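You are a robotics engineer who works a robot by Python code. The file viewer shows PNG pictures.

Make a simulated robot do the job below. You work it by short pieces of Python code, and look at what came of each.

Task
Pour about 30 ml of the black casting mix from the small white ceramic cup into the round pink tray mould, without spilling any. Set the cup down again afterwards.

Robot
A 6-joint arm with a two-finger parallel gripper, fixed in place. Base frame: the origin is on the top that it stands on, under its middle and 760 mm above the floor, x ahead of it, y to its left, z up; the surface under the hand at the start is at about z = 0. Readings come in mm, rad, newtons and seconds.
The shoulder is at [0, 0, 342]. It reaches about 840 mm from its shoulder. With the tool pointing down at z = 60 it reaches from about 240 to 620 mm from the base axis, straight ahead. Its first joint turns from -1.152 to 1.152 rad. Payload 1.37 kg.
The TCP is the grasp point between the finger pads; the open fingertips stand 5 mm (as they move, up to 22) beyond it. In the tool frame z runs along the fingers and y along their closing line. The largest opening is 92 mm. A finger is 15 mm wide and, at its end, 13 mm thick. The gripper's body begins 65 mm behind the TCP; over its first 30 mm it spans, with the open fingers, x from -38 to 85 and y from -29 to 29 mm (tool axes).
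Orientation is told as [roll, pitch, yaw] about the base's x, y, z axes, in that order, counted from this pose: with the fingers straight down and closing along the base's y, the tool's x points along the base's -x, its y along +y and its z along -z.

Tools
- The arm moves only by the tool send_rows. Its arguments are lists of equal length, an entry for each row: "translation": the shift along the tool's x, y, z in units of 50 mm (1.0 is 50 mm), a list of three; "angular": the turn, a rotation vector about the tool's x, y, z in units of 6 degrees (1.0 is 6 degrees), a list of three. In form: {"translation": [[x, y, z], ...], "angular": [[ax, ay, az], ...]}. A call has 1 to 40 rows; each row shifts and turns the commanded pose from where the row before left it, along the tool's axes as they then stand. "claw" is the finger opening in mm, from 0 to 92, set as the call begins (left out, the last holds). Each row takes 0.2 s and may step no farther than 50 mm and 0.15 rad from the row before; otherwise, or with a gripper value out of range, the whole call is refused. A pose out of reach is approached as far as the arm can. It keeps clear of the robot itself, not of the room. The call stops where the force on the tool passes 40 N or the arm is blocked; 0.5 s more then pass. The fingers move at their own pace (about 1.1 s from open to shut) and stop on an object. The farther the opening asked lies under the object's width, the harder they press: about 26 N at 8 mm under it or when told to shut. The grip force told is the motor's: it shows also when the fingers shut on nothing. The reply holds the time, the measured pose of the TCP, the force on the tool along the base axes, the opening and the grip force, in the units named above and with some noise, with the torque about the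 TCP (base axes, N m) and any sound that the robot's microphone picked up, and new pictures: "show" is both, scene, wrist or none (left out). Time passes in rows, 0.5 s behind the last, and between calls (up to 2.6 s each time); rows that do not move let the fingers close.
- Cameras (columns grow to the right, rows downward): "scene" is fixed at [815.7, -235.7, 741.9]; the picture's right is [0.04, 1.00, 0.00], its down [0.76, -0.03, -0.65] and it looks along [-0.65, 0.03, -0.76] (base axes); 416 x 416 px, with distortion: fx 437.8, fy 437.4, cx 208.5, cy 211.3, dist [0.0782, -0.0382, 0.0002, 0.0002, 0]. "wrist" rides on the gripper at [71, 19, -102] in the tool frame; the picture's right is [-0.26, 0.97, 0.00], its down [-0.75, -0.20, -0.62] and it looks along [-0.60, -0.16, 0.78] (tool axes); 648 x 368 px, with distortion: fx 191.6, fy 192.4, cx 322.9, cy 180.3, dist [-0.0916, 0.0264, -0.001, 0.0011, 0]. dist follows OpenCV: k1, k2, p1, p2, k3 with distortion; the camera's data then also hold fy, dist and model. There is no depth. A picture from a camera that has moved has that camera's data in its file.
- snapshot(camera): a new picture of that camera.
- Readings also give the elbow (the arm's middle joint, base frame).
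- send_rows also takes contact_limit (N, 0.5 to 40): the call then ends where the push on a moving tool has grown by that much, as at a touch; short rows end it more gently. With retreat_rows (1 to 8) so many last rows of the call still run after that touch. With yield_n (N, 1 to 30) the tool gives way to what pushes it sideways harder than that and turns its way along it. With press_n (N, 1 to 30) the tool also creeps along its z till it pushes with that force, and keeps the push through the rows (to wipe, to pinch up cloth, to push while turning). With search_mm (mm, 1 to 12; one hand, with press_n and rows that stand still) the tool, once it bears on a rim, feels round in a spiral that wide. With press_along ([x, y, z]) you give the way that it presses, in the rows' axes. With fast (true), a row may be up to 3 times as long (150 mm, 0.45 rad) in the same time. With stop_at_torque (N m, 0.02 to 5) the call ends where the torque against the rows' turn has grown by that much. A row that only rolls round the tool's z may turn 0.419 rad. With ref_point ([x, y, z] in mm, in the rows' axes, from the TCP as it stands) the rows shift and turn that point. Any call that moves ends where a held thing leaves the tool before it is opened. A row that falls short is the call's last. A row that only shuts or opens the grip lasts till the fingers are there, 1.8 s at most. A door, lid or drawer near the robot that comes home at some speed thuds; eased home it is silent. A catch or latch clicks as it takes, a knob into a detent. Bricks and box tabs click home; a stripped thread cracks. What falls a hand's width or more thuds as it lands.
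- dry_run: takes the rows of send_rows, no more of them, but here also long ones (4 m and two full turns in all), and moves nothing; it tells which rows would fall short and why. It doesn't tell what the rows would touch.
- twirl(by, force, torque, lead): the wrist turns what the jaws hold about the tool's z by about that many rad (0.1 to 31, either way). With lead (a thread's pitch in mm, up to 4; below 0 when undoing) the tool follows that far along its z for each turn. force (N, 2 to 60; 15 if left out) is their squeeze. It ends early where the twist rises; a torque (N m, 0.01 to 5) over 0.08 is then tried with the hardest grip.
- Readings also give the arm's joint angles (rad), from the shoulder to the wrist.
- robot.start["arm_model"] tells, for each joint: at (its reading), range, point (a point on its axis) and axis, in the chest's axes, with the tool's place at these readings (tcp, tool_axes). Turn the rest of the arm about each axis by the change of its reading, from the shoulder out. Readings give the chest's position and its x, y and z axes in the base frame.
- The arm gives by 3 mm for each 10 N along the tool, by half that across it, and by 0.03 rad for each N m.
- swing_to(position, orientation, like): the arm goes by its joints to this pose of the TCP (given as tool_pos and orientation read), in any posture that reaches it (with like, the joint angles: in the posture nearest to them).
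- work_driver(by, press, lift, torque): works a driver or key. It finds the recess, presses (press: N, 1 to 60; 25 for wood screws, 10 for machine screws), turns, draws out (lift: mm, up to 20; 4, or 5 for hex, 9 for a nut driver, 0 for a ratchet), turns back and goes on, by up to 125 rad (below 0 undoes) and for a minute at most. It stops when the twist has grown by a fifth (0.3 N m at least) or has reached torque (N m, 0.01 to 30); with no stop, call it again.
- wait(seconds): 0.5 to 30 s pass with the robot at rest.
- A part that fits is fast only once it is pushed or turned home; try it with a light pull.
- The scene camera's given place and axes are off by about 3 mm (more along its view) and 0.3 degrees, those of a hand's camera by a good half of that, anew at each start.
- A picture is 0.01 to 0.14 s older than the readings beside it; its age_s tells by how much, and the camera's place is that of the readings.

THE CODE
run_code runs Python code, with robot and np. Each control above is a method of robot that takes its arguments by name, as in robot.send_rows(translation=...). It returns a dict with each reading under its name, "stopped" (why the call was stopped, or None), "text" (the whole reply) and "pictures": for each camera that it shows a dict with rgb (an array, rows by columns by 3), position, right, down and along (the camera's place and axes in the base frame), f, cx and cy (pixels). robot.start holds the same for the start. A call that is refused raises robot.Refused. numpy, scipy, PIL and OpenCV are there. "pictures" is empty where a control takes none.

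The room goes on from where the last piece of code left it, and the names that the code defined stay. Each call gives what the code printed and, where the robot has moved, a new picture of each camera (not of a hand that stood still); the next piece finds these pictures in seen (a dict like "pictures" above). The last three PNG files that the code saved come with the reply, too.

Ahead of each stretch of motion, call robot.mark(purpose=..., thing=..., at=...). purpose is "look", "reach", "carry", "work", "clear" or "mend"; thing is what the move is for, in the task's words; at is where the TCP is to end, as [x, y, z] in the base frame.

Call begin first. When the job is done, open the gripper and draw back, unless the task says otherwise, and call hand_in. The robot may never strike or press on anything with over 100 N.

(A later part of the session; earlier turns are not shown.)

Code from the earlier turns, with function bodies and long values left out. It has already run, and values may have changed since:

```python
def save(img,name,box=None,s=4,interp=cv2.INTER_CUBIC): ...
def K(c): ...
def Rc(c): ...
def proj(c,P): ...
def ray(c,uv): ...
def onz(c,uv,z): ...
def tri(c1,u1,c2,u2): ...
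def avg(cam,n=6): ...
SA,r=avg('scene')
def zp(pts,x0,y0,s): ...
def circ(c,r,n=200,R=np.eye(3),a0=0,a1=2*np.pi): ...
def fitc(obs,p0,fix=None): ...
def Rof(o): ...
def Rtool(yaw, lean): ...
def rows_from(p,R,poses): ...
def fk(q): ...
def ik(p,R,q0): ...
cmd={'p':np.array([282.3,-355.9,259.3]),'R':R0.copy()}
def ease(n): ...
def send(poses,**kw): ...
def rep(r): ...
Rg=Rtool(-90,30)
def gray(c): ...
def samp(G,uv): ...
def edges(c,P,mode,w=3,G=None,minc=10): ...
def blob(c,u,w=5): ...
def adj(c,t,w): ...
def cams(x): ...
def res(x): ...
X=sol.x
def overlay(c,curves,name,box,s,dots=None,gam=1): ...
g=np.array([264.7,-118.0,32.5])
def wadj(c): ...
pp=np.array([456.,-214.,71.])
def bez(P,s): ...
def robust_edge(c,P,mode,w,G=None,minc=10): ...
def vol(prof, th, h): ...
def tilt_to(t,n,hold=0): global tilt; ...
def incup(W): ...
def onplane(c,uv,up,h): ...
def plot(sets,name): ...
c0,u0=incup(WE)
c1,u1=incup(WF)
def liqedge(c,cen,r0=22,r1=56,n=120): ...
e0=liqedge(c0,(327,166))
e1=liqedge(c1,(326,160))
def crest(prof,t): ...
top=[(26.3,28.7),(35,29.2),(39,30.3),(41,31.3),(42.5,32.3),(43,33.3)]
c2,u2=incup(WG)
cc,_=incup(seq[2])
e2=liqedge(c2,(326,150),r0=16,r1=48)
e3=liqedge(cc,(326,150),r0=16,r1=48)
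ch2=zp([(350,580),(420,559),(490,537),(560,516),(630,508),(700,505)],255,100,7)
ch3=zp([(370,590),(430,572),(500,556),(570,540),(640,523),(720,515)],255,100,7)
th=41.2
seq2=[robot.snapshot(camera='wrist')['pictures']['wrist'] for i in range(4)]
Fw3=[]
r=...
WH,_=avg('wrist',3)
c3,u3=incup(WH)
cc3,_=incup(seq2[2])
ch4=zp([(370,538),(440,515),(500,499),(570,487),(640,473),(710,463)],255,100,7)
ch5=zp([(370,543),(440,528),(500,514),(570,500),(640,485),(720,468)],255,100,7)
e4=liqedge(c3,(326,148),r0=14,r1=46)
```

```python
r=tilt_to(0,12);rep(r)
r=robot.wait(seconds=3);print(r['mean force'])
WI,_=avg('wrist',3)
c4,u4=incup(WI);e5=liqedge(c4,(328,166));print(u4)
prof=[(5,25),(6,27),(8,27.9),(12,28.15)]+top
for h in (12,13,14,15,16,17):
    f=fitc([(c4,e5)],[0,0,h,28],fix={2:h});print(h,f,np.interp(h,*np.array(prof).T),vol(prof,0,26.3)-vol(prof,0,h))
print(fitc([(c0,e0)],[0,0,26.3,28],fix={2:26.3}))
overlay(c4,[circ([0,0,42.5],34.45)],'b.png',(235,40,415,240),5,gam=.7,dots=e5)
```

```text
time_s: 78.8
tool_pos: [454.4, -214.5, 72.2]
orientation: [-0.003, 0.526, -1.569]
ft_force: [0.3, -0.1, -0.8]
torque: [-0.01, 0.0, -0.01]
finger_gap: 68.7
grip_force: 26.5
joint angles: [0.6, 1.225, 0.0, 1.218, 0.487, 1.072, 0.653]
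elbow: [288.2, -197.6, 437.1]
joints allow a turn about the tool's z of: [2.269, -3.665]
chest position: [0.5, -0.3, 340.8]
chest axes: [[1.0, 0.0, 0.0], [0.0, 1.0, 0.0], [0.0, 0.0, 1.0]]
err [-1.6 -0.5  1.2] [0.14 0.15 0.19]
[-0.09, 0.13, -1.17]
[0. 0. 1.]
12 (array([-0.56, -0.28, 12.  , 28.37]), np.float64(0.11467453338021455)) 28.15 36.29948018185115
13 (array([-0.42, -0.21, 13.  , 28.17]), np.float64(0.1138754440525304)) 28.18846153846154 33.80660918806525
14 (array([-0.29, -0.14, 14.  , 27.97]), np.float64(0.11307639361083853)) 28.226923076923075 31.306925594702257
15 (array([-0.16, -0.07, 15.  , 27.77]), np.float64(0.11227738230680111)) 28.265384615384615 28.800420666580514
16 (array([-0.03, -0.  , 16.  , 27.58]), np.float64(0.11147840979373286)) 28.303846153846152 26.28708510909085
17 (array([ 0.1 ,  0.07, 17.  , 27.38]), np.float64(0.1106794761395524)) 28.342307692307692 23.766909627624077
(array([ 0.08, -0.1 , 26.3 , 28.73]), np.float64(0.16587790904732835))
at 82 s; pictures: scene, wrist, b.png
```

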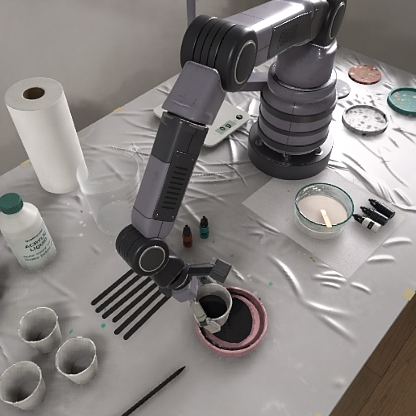

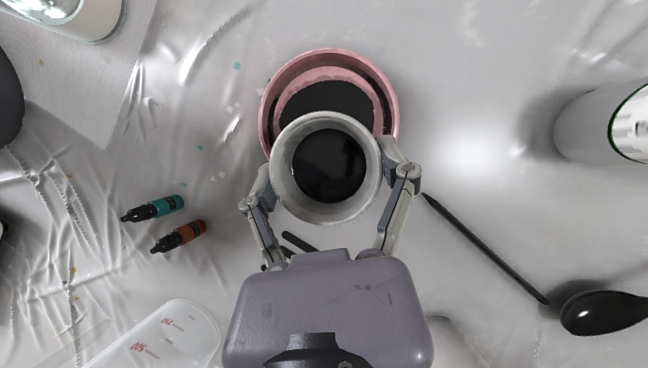

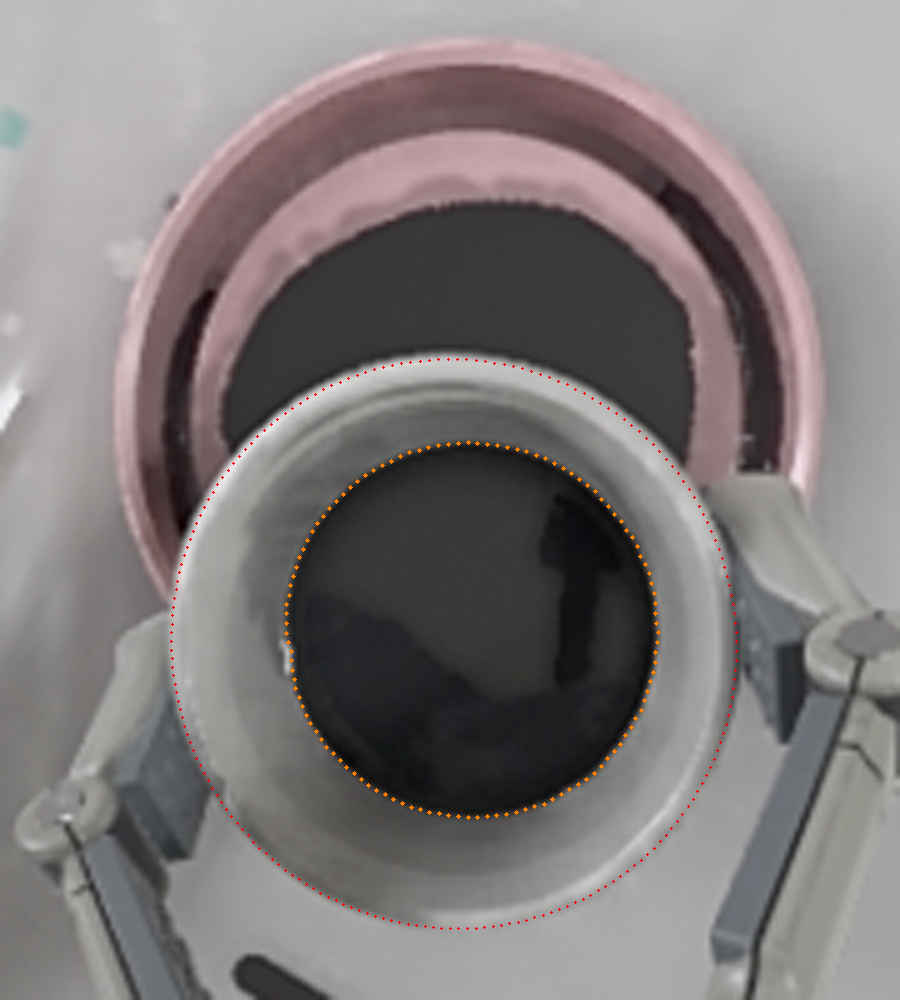

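```python
robot.mark(purpose='carry',thing='small white ceramic cup',at=g.tolist())
ctl=[pp,pp+[-70,35,15],g+[0,0,65],g+[0,0,3]]
r=send([(bez(ctl,s),Rg) for s in ease(15)]);print(r['tool_pos'],r['ft_force'],r['stopped'])
if r['stopped'] is None:
    r=send([(g+[0,0,dz],Rg) for dz in (2,1,0.2,-0.4,-1.0)],contact_limit=3.5);rep(r)
```

```text
[264.8, -118.9, 36.2] [-0.6, 0.4, -0.5] None
time_s: 87.2
tool_pos: [264.7, -118.8, 33.2]
orientation: [-0.004, 0.522, -1.57]
ft_force: [0.5, 0.8, 0.1]
torque: [-0.03, 0.0, 0.0]
finger_gap: 68.7
grip_force: 26.2
joint angles: [0.681, 1.08, 0.0, 2.131, 0.986, 0.48, -0.11]
elbow: [257.9, -207.6, 483.7]
joints allow a turn about the tool's z of: [3.142, -2.793]
chest position: [0.5, -0.3, 340.8]
chest axes: [[1.0, 0.0, 0.0], [0.0, 1.0, 0.0], [0.0, 0.0, 1.0]]
stopped in row 5: the force on the tool changed by as much as was asked; the commanded pose now lies on the row's line, as far along as the tool got
err [0. 0. 0.] [0. 0. 0.]
at 87 s; pictures: scene, wrist
```

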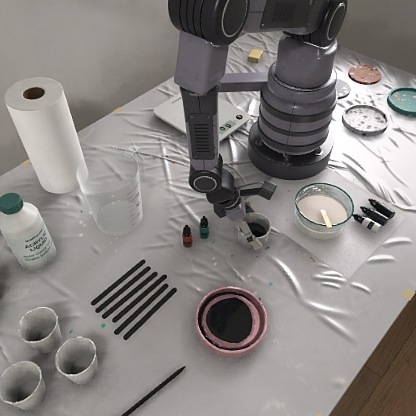

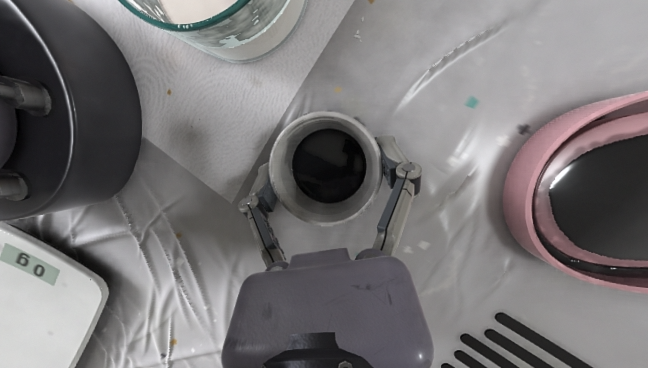

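```python
p0=cmd['p'].copy();Rn=cmd['R'].copy();end=p0+[0,-45,115]
robot.mark(purpose='clear',thing='small white ceramic cup',at=end.tolist())
r=send([(p0,Rn)]*4+[(p0+(end-p0)*s,Rn) for s in ease(8)],claw=92);rep(r)
WJ,_=avg('wrist',3);SJ,_=avg('scene',4)
save(np.hstack([SA['rgb'][190:375,170:300],SJ['rgb'][190:375,170:300]]),'a.png',s=5.5)
save(WJ['rgb'],'b.png',s=2)
cJ=adj(SJ,X[0:3],X[3:6])
overlay(cJ,[circ([264.5,-118.6,43],33.55),circ([264.5,-118.6,26.3],28.7),circ([264.5,-118.6,14.3],28.0)],'c.png',(228,204,280,256),16)
```

```text
time_s: 90.4
tool_pos: [262.5, -163.1, 147.9]
orientation: [-0.004, 0.522, -1.57]
ft_force: [0.3, -0.3, 0.1]
torque: [0.02, 0.0, 0.05]
finger_gap: 91.9
grip_force: 0.1
joint angles: [0.777, 0.761, 0.0, 2.126, 0.562, 0.724, 0.281]
elbow: [192.8, -189.5, 580.8]
joints allow a turn about the tool's z of: [2.618, -3.142]
chest position: [0.5, -0.3, 340.8]
chest axes: [[1.0, 0.0, 0.0], [0.0, 1.0, 0.0], [0.0, 0.0, 1.0]]
err [-2.2  0.7 -0.3] [0. 0. 0.]
at 90 s; pictures: scene, wrist, a.png, b.png, c.png
```

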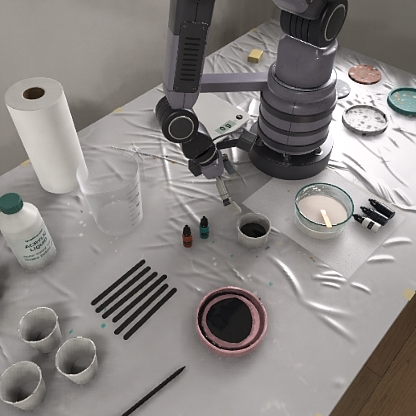

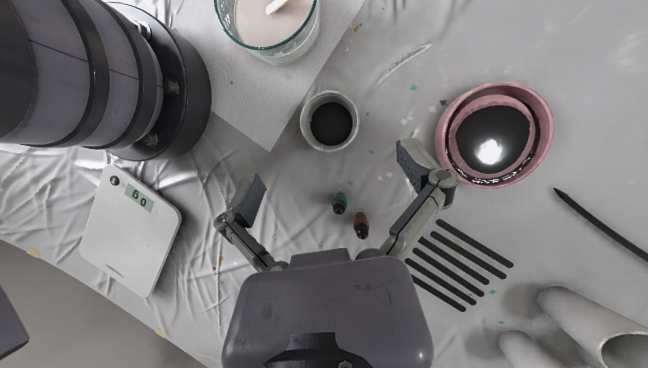

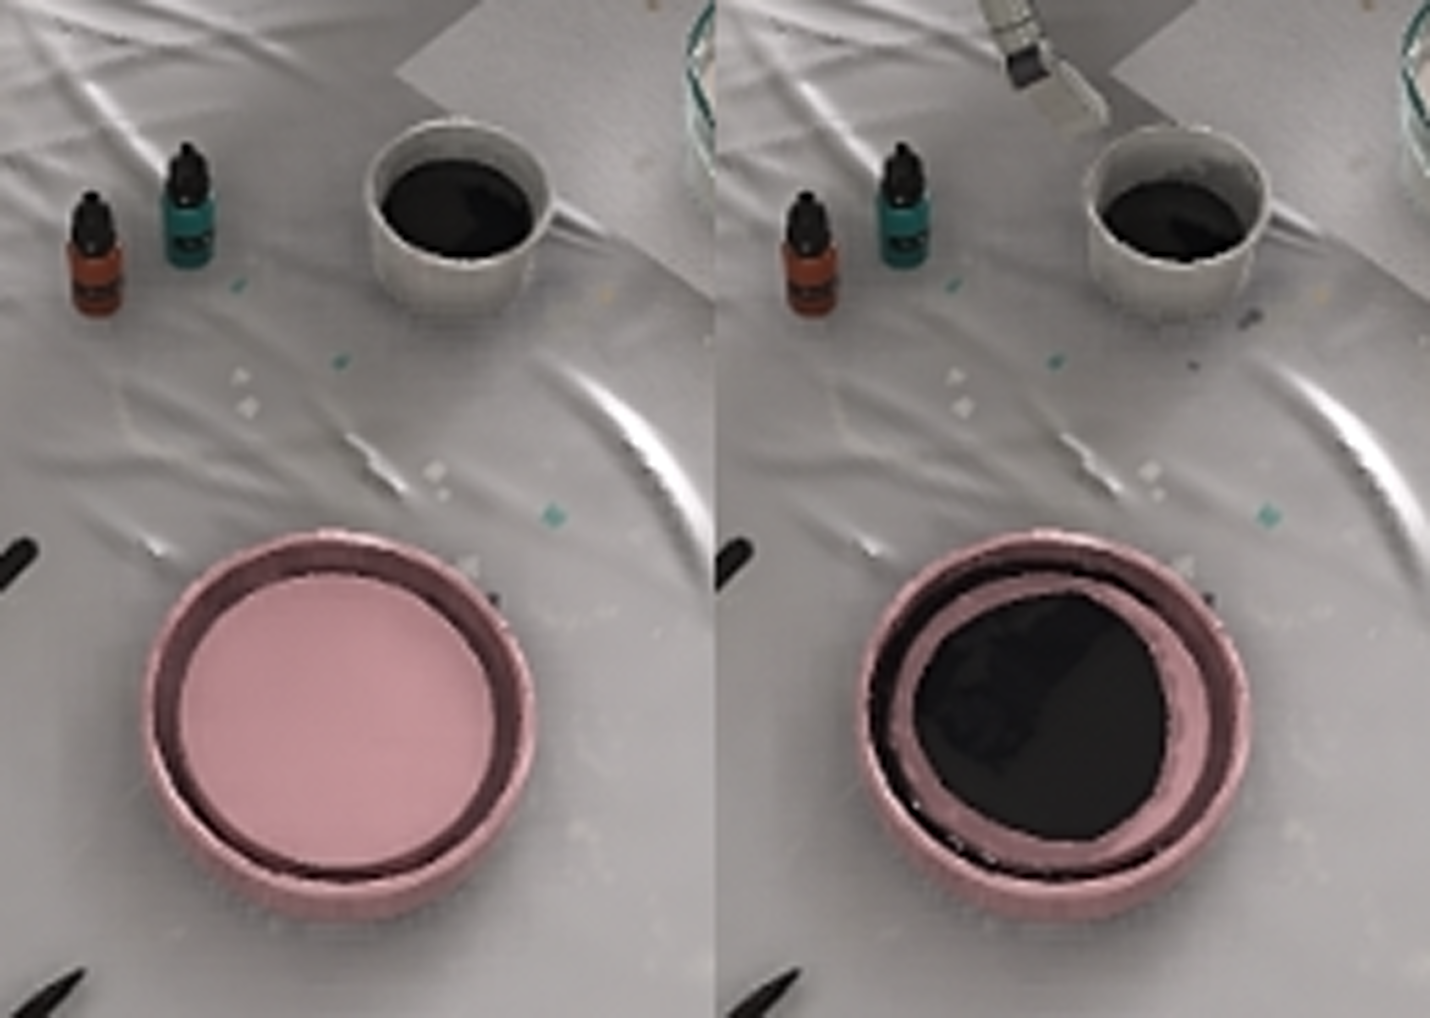

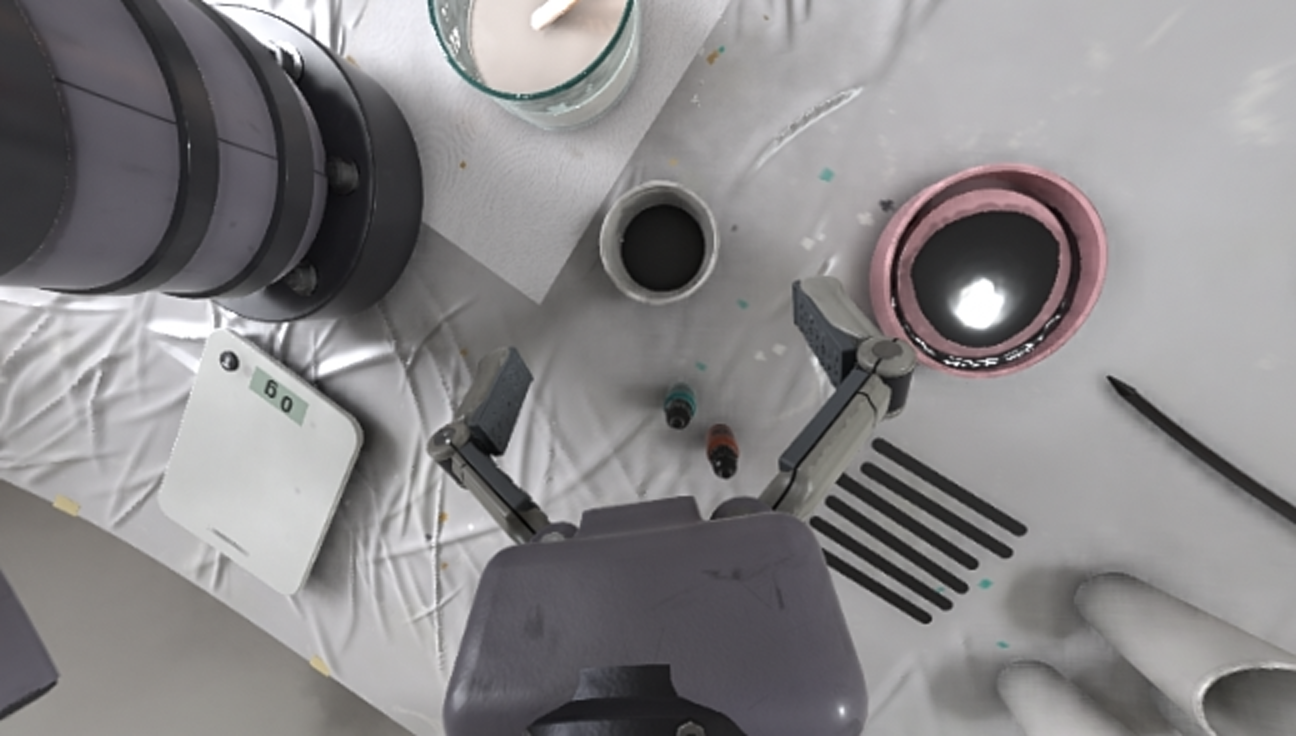

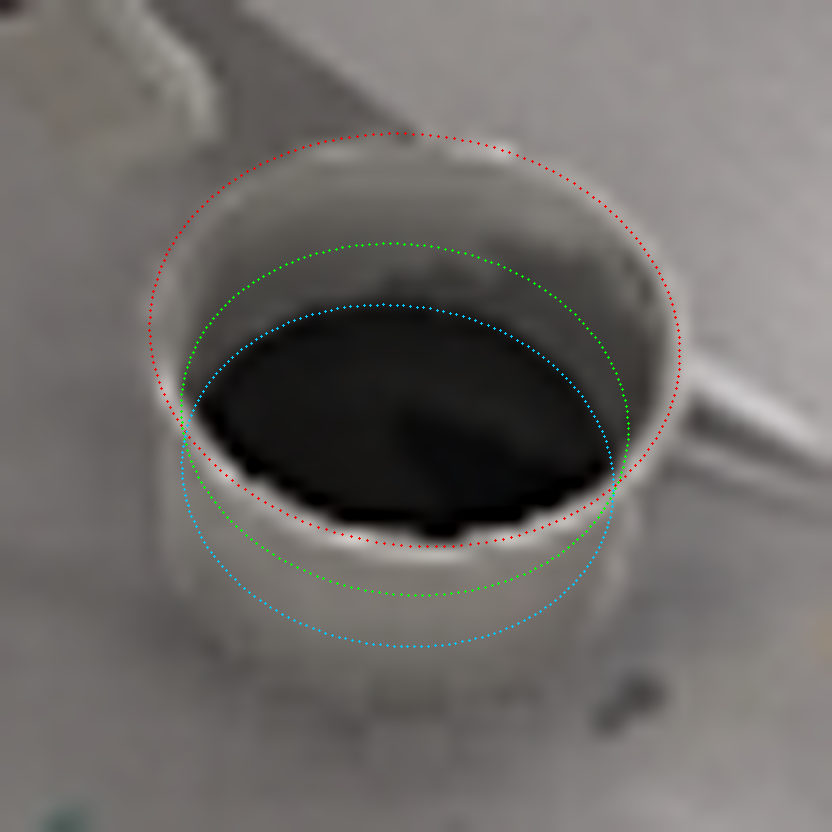

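Request:
hand_in()

```text
Handed in.
```

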